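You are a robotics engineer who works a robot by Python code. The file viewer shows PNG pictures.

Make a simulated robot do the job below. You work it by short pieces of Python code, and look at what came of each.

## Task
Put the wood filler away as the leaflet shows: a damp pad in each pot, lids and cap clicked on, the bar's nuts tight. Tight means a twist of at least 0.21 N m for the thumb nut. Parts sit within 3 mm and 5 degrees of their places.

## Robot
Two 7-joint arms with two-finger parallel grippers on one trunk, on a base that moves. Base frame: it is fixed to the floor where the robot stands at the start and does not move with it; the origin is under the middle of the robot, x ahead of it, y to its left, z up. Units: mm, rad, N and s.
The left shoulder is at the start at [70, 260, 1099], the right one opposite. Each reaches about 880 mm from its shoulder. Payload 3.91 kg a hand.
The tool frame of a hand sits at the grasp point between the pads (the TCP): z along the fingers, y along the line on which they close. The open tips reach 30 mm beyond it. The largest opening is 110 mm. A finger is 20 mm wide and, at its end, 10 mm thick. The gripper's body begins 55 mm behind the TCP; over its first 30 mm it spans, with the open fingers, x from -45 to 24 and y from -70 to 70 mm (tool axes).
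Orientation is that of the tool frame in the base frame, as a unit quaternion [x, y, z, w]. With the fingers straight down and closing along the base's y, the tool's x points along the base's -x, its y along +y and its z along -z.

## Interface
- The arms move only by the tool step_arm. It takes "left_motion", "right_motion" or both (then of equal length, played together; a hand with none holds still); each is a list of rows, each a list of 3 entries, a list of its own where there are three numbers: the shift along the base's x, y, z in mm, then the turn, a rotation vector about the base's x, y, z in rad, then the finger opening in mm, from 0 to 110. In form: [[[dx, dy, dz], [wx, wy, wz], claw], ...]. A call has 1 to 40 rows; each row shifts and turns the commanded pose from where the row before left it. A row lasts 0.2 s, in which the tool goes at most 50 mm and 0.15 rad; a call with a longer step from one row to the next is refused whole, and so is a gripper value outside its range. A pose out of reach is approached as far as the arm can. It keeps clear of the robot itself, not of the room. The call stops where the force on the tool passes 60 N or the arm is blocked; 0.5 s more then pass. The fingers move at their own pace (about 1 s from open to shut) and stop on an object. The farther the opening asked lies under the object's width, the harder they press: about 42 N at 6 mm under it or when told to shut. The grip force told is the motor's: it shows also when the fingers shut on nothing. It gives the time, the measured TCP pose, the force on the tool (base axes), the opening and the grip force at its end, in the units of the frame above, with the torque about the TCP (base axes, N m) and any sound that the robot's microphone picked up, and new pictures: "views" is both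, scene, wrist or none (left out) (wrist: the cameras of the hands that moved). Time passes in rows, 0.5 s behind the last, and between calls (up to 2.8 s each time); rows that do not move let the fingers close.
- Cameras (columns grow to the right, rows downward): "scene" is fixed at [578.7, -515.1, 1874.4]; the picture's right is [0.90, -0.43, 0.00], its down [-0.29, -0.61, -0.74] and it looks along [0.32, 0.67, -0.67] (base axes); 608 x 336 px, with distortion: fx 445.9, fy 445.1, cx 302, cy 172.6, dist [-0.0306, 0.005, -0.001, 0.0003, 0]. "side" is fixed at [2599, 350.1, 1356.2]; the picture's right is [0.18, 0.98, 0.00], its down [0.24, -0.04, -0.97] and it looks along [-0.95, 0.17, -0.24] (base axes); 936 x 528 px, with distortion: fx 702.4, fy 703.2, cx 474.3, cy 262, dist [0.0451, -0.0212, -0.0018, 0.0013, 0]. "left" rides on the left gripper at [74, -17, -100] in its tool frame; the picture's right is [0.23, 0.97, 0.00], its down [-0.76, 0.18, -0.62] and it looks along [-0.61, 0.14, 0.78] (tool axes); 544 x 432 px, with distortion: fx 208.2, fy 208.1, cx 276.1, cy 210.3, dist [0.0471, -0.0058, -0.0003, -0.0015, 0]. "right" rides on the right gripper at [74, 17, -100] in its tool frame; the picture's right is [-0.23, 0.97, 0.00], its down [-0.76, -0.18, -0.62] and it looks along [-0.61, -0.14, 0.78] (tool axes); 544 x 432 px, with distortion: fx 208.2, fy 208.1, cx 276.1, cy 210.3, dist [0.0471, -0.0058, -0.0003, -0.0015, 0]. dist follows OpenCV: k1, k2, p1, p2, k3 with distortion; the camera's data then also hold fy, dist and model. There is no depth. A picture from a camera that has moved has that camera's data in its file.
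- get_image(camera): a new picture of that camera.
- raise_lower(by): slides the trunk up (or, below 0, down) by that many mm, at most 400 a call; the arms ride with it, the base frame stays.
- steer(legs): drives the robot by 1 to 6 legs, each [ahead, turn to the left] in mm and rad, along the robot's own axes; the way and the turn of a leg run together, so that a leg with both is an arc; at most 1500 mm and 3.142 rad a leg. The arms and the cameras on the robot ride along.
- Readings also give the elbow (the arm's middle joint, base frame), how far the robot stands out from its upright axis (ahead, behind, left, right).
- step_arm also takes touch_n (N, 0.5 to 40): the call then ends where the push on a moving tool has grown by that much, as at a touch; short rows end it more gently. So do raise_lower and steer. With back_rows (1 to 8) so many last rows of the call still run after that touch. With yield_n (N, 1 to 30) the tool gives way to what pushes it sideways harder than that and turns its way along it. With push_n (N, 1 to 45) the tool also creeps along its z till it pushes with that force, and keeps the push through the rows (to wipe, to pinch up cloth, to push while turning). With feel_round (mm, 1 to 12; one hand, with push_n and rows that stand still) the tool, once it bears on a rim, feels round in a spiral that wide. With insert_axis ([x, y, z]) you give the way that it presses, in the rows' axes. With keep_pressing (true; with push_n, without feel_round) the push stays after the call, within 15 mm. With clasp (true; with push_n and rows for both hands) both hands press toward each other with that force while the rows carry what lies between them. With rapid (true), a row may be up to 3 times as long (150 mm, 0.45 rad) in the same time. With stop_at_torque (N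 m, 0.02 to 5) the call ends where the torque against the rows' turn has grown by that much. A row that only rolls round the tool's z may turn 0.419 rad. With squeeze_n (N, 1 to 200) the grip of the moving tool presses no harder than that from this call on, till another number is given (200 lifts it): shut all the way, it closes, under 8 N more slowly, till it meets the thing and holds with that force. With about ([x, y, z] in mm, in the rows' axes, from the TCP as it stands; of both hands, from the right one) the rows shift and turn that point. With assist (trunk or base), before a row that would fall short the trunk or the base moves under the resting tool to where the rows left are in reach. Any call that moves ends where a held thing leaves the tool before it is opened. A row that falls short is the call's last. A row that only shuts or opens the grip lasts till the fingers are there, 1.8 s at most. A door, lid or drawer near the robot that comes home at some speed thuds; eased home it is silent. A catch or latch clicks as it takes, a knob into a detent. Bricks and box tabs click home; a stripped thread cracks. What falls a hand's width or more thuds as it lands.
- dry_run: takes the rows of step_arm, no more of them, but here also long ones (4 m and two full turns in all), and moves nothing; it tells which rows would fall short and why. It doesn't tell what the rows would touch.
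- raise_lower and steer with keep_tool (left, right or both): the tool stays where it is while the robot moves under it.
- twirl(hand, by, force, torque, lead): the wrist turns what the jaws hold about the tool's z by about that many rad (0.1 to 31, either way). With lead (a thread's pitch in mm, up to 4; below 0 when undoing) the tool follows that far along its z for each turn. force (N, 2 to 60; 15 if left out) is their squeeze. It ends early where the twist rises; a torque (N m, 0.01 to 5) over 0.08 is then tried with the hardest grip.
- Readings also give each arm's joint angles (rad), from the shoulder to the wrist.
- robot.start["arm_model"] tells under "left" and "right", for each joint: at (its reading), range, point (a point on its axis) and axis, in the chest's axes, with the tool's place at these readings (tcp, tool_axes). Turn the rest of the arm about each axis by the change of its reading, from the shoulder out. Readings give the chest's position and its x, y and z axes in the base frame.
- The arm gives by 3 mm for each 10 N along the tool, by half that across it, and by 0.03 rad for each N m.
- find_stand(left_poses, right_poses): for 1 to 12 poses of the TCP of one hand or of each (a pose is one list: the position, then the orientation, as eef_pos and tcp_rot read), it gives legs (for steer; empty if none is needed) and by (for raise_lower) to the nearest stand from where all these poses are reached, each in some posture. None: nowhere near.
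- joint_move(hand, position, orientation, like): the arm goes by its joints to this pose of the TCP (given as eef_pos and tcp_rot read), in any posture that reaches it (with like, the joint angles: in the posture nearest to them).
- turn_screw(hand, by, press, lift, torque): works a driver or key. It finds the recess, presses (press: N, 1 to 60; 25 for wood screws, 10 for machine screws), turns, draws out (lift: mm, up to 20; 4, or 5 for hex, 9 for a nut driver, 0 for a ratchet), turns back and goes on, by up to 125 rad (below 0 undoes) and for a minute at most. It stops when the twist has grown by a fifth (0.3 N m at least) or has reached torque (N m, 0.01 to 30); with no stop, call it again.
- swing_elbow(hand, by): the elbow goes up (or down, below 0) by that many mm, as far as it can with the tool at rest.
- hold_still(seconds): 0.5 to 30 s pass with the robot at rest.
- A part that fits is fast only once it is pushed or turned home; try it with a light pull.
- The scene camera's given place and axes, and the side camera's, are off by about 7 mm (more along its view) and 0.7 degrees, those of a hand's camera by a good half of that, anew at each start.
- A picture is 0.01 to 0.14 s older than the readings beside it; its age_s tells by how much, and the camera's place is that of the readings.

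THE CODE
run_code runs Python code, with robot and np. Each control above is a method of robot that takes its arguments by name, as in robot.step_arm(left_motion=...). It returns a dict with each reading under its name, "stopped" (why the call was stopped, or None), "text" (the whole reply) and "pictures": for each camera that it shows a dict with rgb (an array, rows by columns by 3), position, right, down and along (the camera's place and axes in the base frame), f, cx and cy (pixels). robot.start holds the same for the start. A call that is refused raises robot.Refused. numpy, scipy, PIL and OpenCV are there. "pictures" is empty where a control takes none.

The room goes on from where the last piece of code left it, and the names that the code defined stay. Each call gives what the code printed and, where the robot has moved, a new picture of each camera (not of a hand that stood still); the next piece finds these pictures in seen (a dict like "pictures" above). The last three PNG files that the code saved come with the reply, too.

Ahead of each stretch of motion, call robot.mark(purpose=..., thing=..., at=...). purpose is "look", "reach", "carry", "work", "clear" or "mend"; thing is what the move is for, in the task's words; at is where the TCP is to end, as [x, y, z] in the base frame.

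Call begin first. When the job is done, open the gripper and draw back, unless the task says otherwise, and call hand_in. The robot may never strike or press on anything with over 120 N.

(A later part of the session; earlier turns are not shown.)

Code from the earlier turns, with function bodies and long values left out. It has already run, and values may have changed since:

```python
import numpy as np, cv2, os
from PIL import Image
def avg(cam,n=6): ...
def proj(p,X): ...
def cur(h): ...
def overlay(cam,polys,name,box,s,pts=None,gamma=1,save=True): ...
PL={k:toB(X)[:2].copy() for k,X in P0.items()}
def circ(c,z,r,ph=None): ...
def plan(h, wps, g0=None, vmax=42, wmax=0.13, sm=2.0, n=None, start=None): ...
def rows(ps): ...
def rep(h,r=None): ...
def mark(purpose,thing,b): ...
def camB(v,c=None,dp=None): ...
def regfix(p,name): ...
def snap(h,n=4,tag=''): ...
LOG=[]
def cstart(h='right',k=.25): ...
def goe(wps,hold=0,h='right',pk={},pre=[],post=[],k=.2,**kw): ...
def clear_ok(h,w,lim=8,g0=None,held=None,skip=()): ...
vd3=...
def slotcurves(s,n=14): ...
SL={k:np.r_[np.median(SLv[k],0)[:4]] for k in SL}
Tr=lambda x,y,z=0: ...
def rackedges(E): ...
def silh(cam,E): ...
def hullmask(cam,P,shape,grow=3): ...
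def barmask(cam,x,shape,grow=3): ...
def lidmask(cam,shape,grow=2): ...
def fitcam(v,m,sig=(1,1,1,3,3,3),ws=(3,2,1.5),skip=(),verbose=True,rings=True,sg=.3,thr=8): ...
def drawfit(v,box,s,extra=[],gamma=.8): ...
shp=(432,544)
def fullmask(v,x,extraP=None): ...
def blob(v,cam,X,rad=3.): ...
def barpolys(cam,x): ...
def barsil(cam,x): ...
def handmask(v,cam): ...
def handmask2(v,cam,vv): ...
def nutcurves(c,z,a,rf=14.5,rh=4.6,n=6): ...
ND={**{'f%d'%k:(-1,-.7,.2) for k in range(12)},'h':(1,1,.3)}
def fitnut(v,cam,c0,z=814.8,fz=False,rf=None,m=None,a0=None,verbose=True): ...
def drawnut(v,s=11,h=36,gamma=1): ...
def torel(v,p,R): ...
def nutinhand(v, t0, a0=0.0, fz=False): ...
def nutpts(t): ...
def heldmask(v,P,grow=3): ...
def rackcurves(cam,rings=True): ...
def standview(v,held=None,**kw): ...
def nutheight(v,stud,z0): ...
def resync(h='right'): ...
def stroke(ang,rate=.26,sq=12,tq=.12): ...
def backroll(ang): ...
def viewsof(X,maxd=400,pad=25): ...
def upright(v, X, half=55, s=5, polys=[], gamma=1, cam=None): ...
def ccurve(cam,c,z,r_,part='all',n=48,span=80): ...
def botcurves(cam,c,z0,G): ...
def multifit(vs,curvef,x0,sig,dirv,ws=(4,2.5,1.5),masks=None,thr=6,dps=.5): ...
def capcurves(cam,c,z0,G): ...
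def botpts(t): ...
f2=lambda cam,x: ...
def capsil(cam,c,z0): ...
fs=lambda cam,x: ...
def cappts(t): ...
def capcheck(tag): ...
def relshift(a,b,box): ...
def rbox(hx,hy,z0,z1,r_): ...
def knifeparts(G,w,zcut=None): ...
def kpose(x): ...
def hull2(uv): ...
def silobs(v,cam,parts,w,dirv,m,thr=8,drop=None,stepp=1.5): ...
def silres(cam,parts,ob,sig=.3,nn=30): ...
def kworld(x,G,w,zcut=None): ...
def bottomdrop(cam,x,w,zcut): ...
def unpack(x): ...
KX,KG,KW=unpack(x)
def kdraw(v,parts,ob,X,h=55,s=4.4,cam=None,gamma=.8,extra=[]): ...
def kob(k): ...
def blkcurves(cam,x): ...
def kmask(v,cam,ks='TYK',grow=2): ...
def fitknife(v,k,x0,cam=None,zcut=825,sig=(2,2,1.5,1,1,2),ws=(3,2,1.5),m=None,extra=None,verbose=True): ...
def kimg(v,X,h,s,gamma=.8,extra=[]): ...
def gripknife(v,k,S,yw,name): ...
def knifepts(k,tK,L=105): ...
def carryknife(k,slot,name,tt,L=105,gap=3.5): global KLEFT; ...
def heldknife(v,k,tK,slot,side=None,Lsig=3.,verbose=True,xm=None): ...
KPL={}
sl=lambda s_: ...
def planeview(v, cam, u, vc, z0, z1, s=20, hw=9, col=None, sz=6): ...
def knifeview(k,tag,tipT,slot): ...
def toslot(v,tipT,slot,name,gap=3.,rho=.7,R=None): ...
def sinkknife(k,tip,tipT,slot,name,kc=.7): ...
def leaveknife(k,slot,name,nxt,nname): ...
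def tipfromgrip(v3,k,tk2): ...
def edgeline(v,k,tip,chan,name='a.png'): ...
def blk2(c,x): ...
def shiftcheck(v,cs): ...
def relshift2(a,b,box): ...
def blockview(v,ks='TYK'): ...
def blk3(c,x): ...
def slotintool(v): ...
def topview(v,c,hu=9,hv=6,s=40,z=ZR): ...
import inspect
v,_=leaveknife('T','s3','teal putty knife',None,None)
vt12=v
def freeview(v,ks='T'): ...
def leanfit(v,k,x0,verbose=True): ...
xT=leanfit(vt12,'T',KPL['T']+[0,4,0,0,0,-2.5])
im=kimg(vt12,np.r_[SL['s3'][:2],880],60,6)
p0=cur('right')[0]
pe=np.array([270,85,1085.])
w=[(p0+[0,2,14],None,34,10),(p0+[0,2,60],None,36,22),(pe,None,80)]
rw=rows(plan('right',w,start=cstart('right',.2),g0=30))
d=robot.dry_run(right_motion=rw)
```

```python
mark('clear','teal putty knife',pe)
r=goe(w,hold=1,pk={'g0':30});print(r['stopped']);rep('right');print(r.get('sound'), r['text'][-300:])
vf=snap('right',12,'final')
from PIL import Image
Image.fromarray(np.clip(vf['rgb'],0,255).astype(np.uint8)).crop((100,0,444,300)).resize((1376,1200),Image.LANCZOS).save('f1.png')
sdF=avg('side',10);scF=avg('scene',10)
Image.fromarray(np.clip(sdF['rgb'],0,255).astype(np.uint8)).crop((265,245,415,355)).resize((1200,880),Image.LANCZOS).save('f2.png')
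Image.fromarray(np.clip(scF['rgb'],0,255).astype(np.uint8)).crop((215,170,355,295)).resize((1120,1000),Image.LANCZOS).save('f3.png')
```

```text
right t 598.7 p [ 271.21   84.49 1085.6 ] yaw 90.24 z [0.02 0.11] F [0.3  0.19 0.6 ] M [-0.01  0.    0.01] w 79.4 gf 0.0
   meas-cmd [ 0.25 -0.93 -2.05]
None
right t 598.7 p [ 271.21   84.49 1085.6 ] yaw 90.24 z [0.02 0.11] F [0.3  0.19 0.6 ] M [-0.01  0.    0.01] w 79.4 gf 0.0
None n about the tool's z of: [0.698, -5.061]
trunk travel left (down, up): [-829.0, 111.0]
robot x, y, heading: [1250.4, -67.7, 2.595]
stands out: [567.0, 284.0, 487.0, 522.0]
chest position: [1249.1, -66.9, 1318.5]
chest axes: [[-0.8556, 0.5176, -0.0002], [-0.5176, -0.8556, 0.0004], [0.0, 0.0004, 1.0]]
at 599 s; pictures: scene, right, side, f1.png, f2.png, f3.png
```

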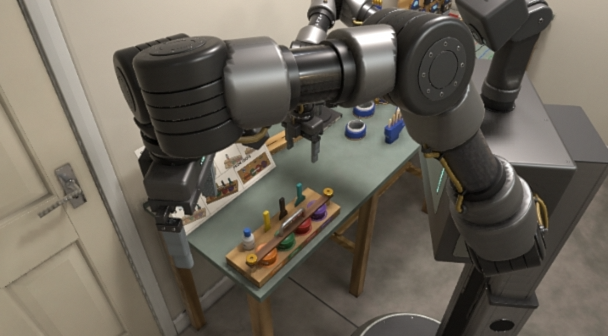

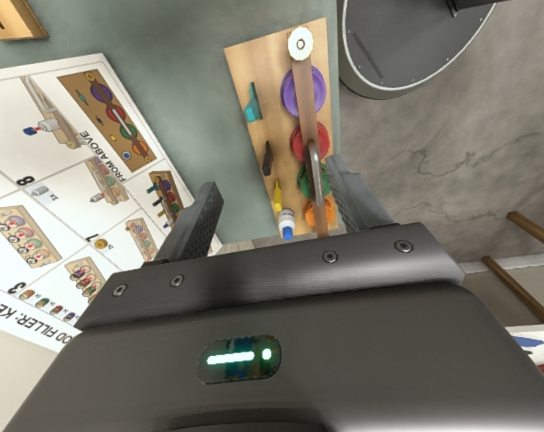

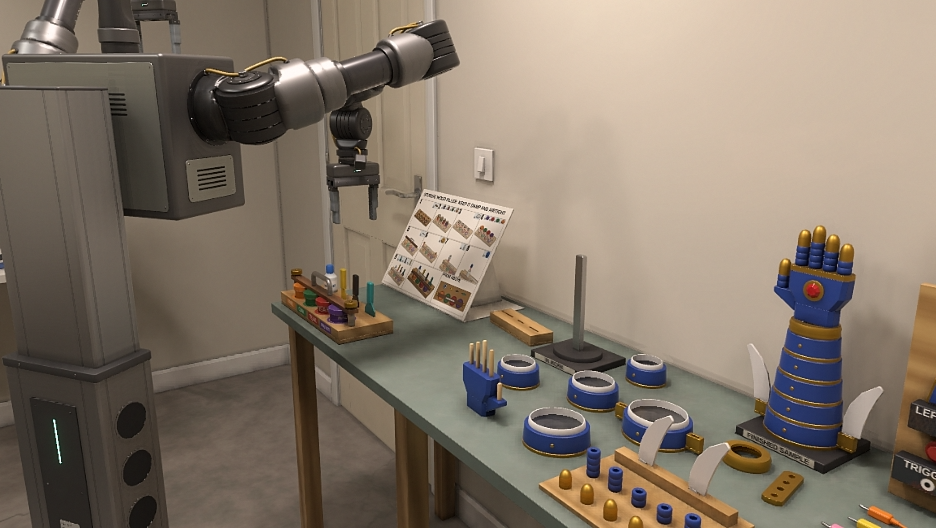

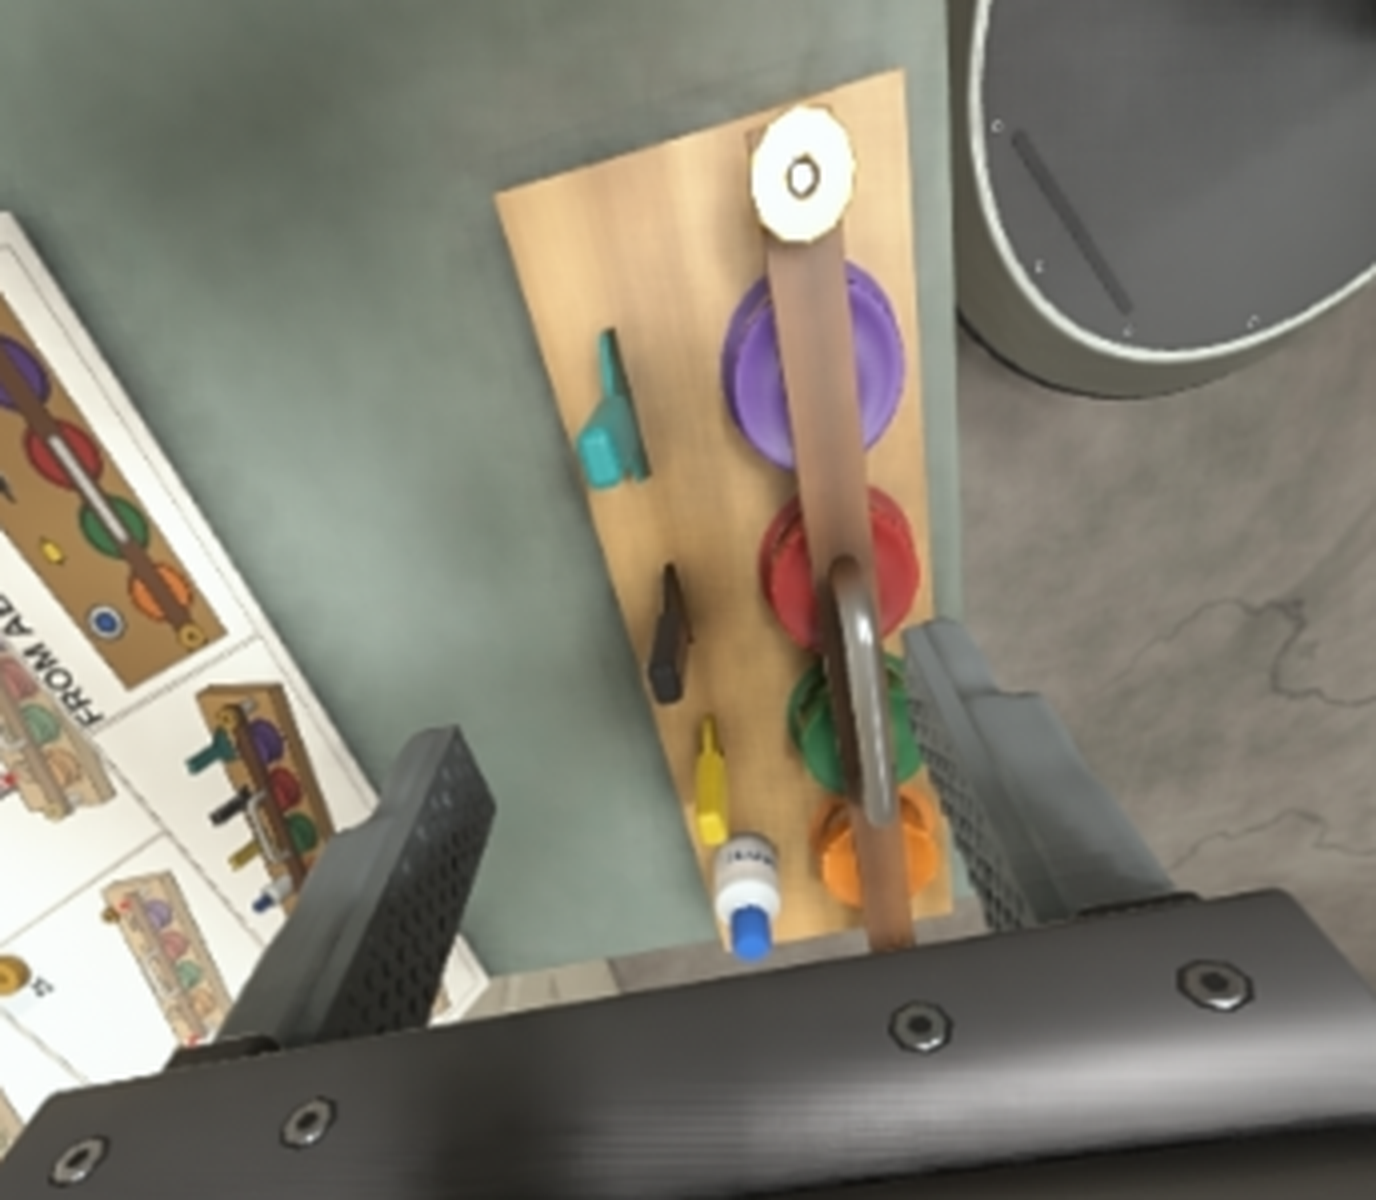

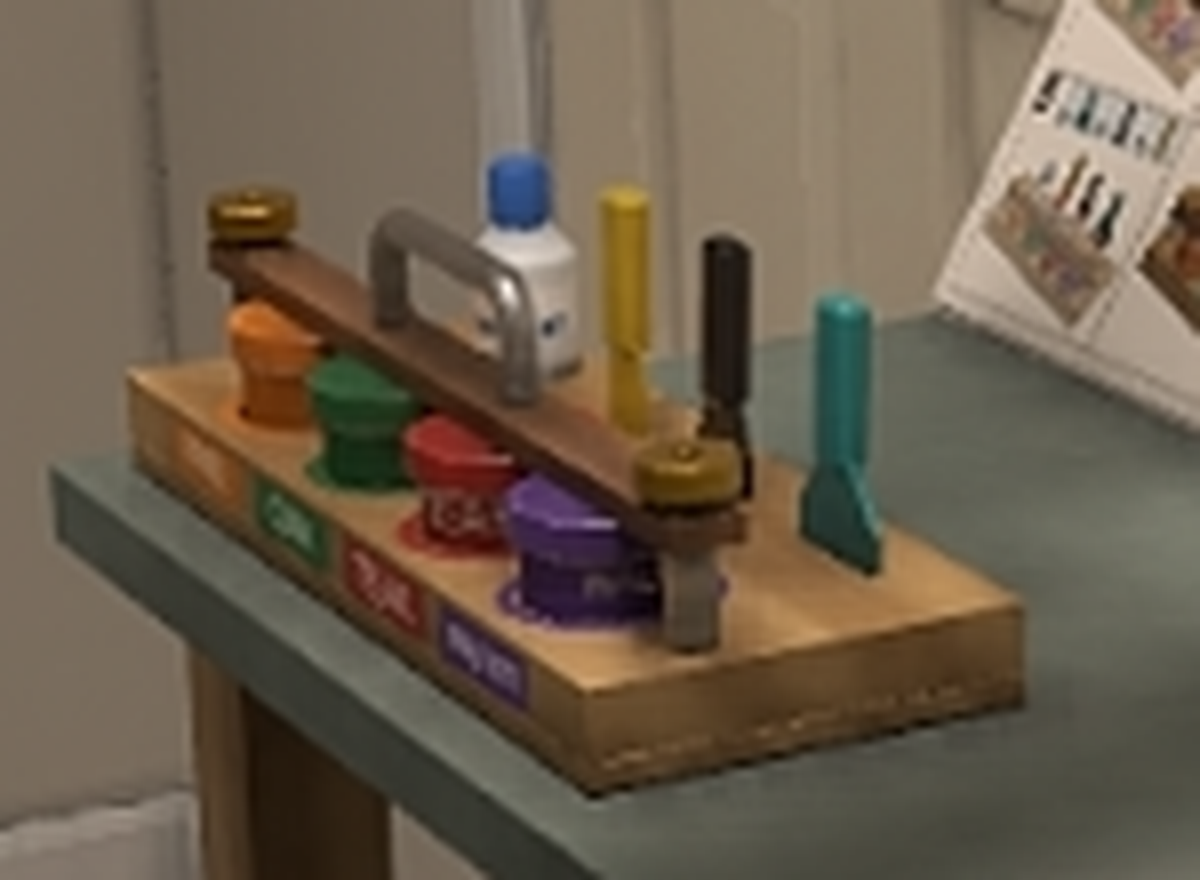

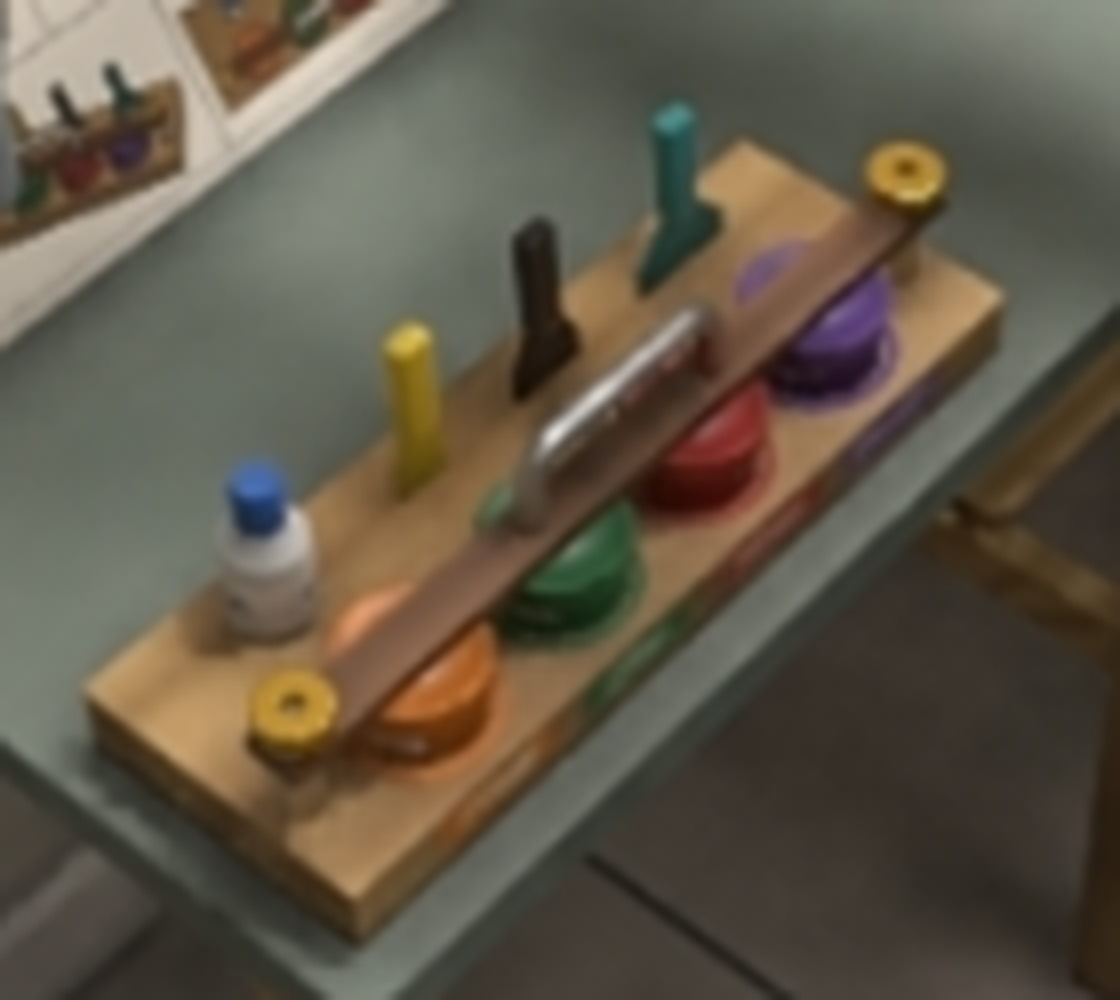

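```python
KPL['T']=xT.copy()
try:
    freeview(vf)
    for k in 'YKT':
        for s0 in (0.,):
            x0=KPL[k].copy();x=leanfit(vf,k,x0)
except Exception as e: print('hand fit',repr(e))
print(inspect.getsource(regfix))
print(LOG[0], len(LOG))
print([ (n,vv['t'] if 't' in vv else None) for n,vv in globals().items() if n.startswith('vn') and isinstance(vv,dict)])
```

```text
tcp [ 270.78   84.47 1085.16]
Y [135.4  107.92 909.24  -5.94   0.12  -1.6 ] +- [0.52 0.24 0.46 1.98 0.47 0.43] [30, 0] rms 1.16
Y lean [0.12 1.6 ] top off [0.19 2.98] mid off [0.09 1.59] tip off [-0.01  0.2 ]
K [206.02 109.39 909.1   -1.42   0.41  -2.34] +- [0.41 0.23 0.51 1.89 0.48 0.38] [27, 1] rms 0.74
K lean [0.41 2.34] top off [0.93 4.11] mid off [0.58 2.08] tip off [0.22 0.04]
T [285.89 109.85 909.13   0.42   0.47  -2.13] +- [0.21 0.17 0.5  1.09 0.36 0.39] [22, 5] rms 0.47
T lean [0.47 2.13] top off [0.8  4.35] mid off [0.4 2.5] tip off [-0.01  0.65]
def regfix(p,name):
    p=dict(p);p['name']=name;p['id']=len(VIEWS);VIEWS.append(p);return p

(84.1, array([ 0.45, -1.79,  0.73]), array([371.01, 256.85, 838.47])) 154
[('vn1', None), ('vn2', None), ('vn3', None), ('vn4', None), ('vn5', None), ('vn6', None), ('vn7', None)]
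at 599 s; pictures: none, as the robot has not moved
```

```python
cs=vd3['_cam'];ims=[]
print(ND)
for k in('sL','sR'):
    c=PL[k][:2];pl=[circ(c,888,15.),circ(c,879,15.),circ(c,873,8.)]
    cam=dict(cs);cam['rgb']=sdF['rgb'];pc=proj(cam,np.r_[c,875])[0]
    ims.append(overlay(cam,pl,'',np.r_[pc-14,pc+14].astype(int),20,None,.7,False))
W_=sum(i.size[0] for i in ims);o=Image.new('RGB',(W_,ims[0].size[1]));x_=0
for i in ims:o.paste(i,(x_,0));x_+=i.size[0]
o.save('n.png')
```

```text
{'f0': (-1, -0.7, 0.2), 'f1': (-1, -0.7, 0.2), 'f2': (-1, -0.7, 0.2), 'f3': (-1, -0.7, 0.2), 'f4': (-1, -0.7, 0.2), 'f5': (-1, -0.7, 0.2), 'f6': (-1, -0.7, 0.2), 'f7': (-1, -0.7, 0.2), 'f8': (-1, -0.7, 0.2), 'f9': (-1, -0.7, 0.2), 'f10': (-1, -0.7, 0.2), 'f11': (-1, -0.7, 0.2), 'h': (1, 1, 0.3)}
at 599 s; pictures: n.png
```

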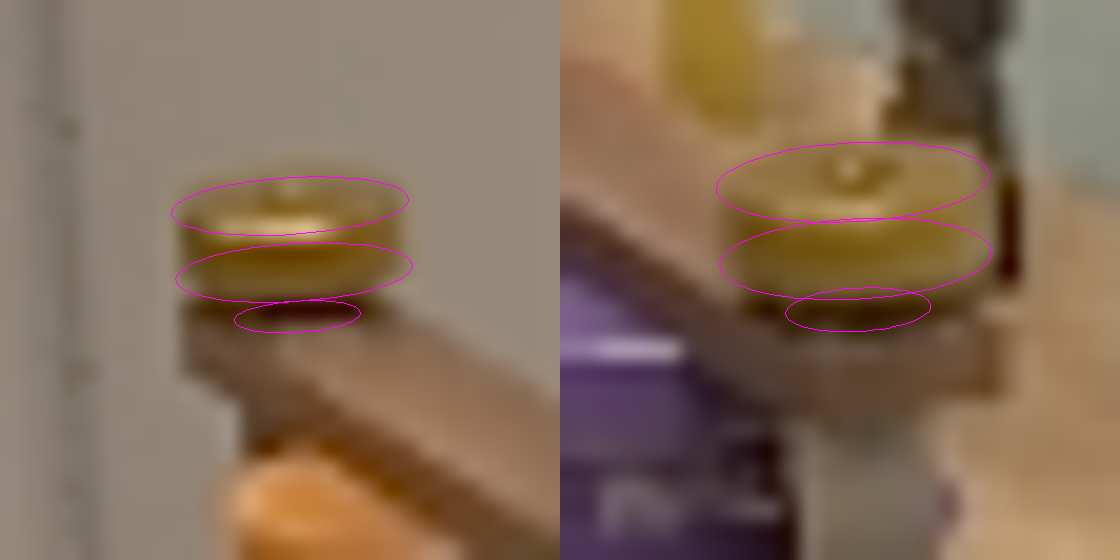

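Request:
hand_in()

```text
Handed in.
```

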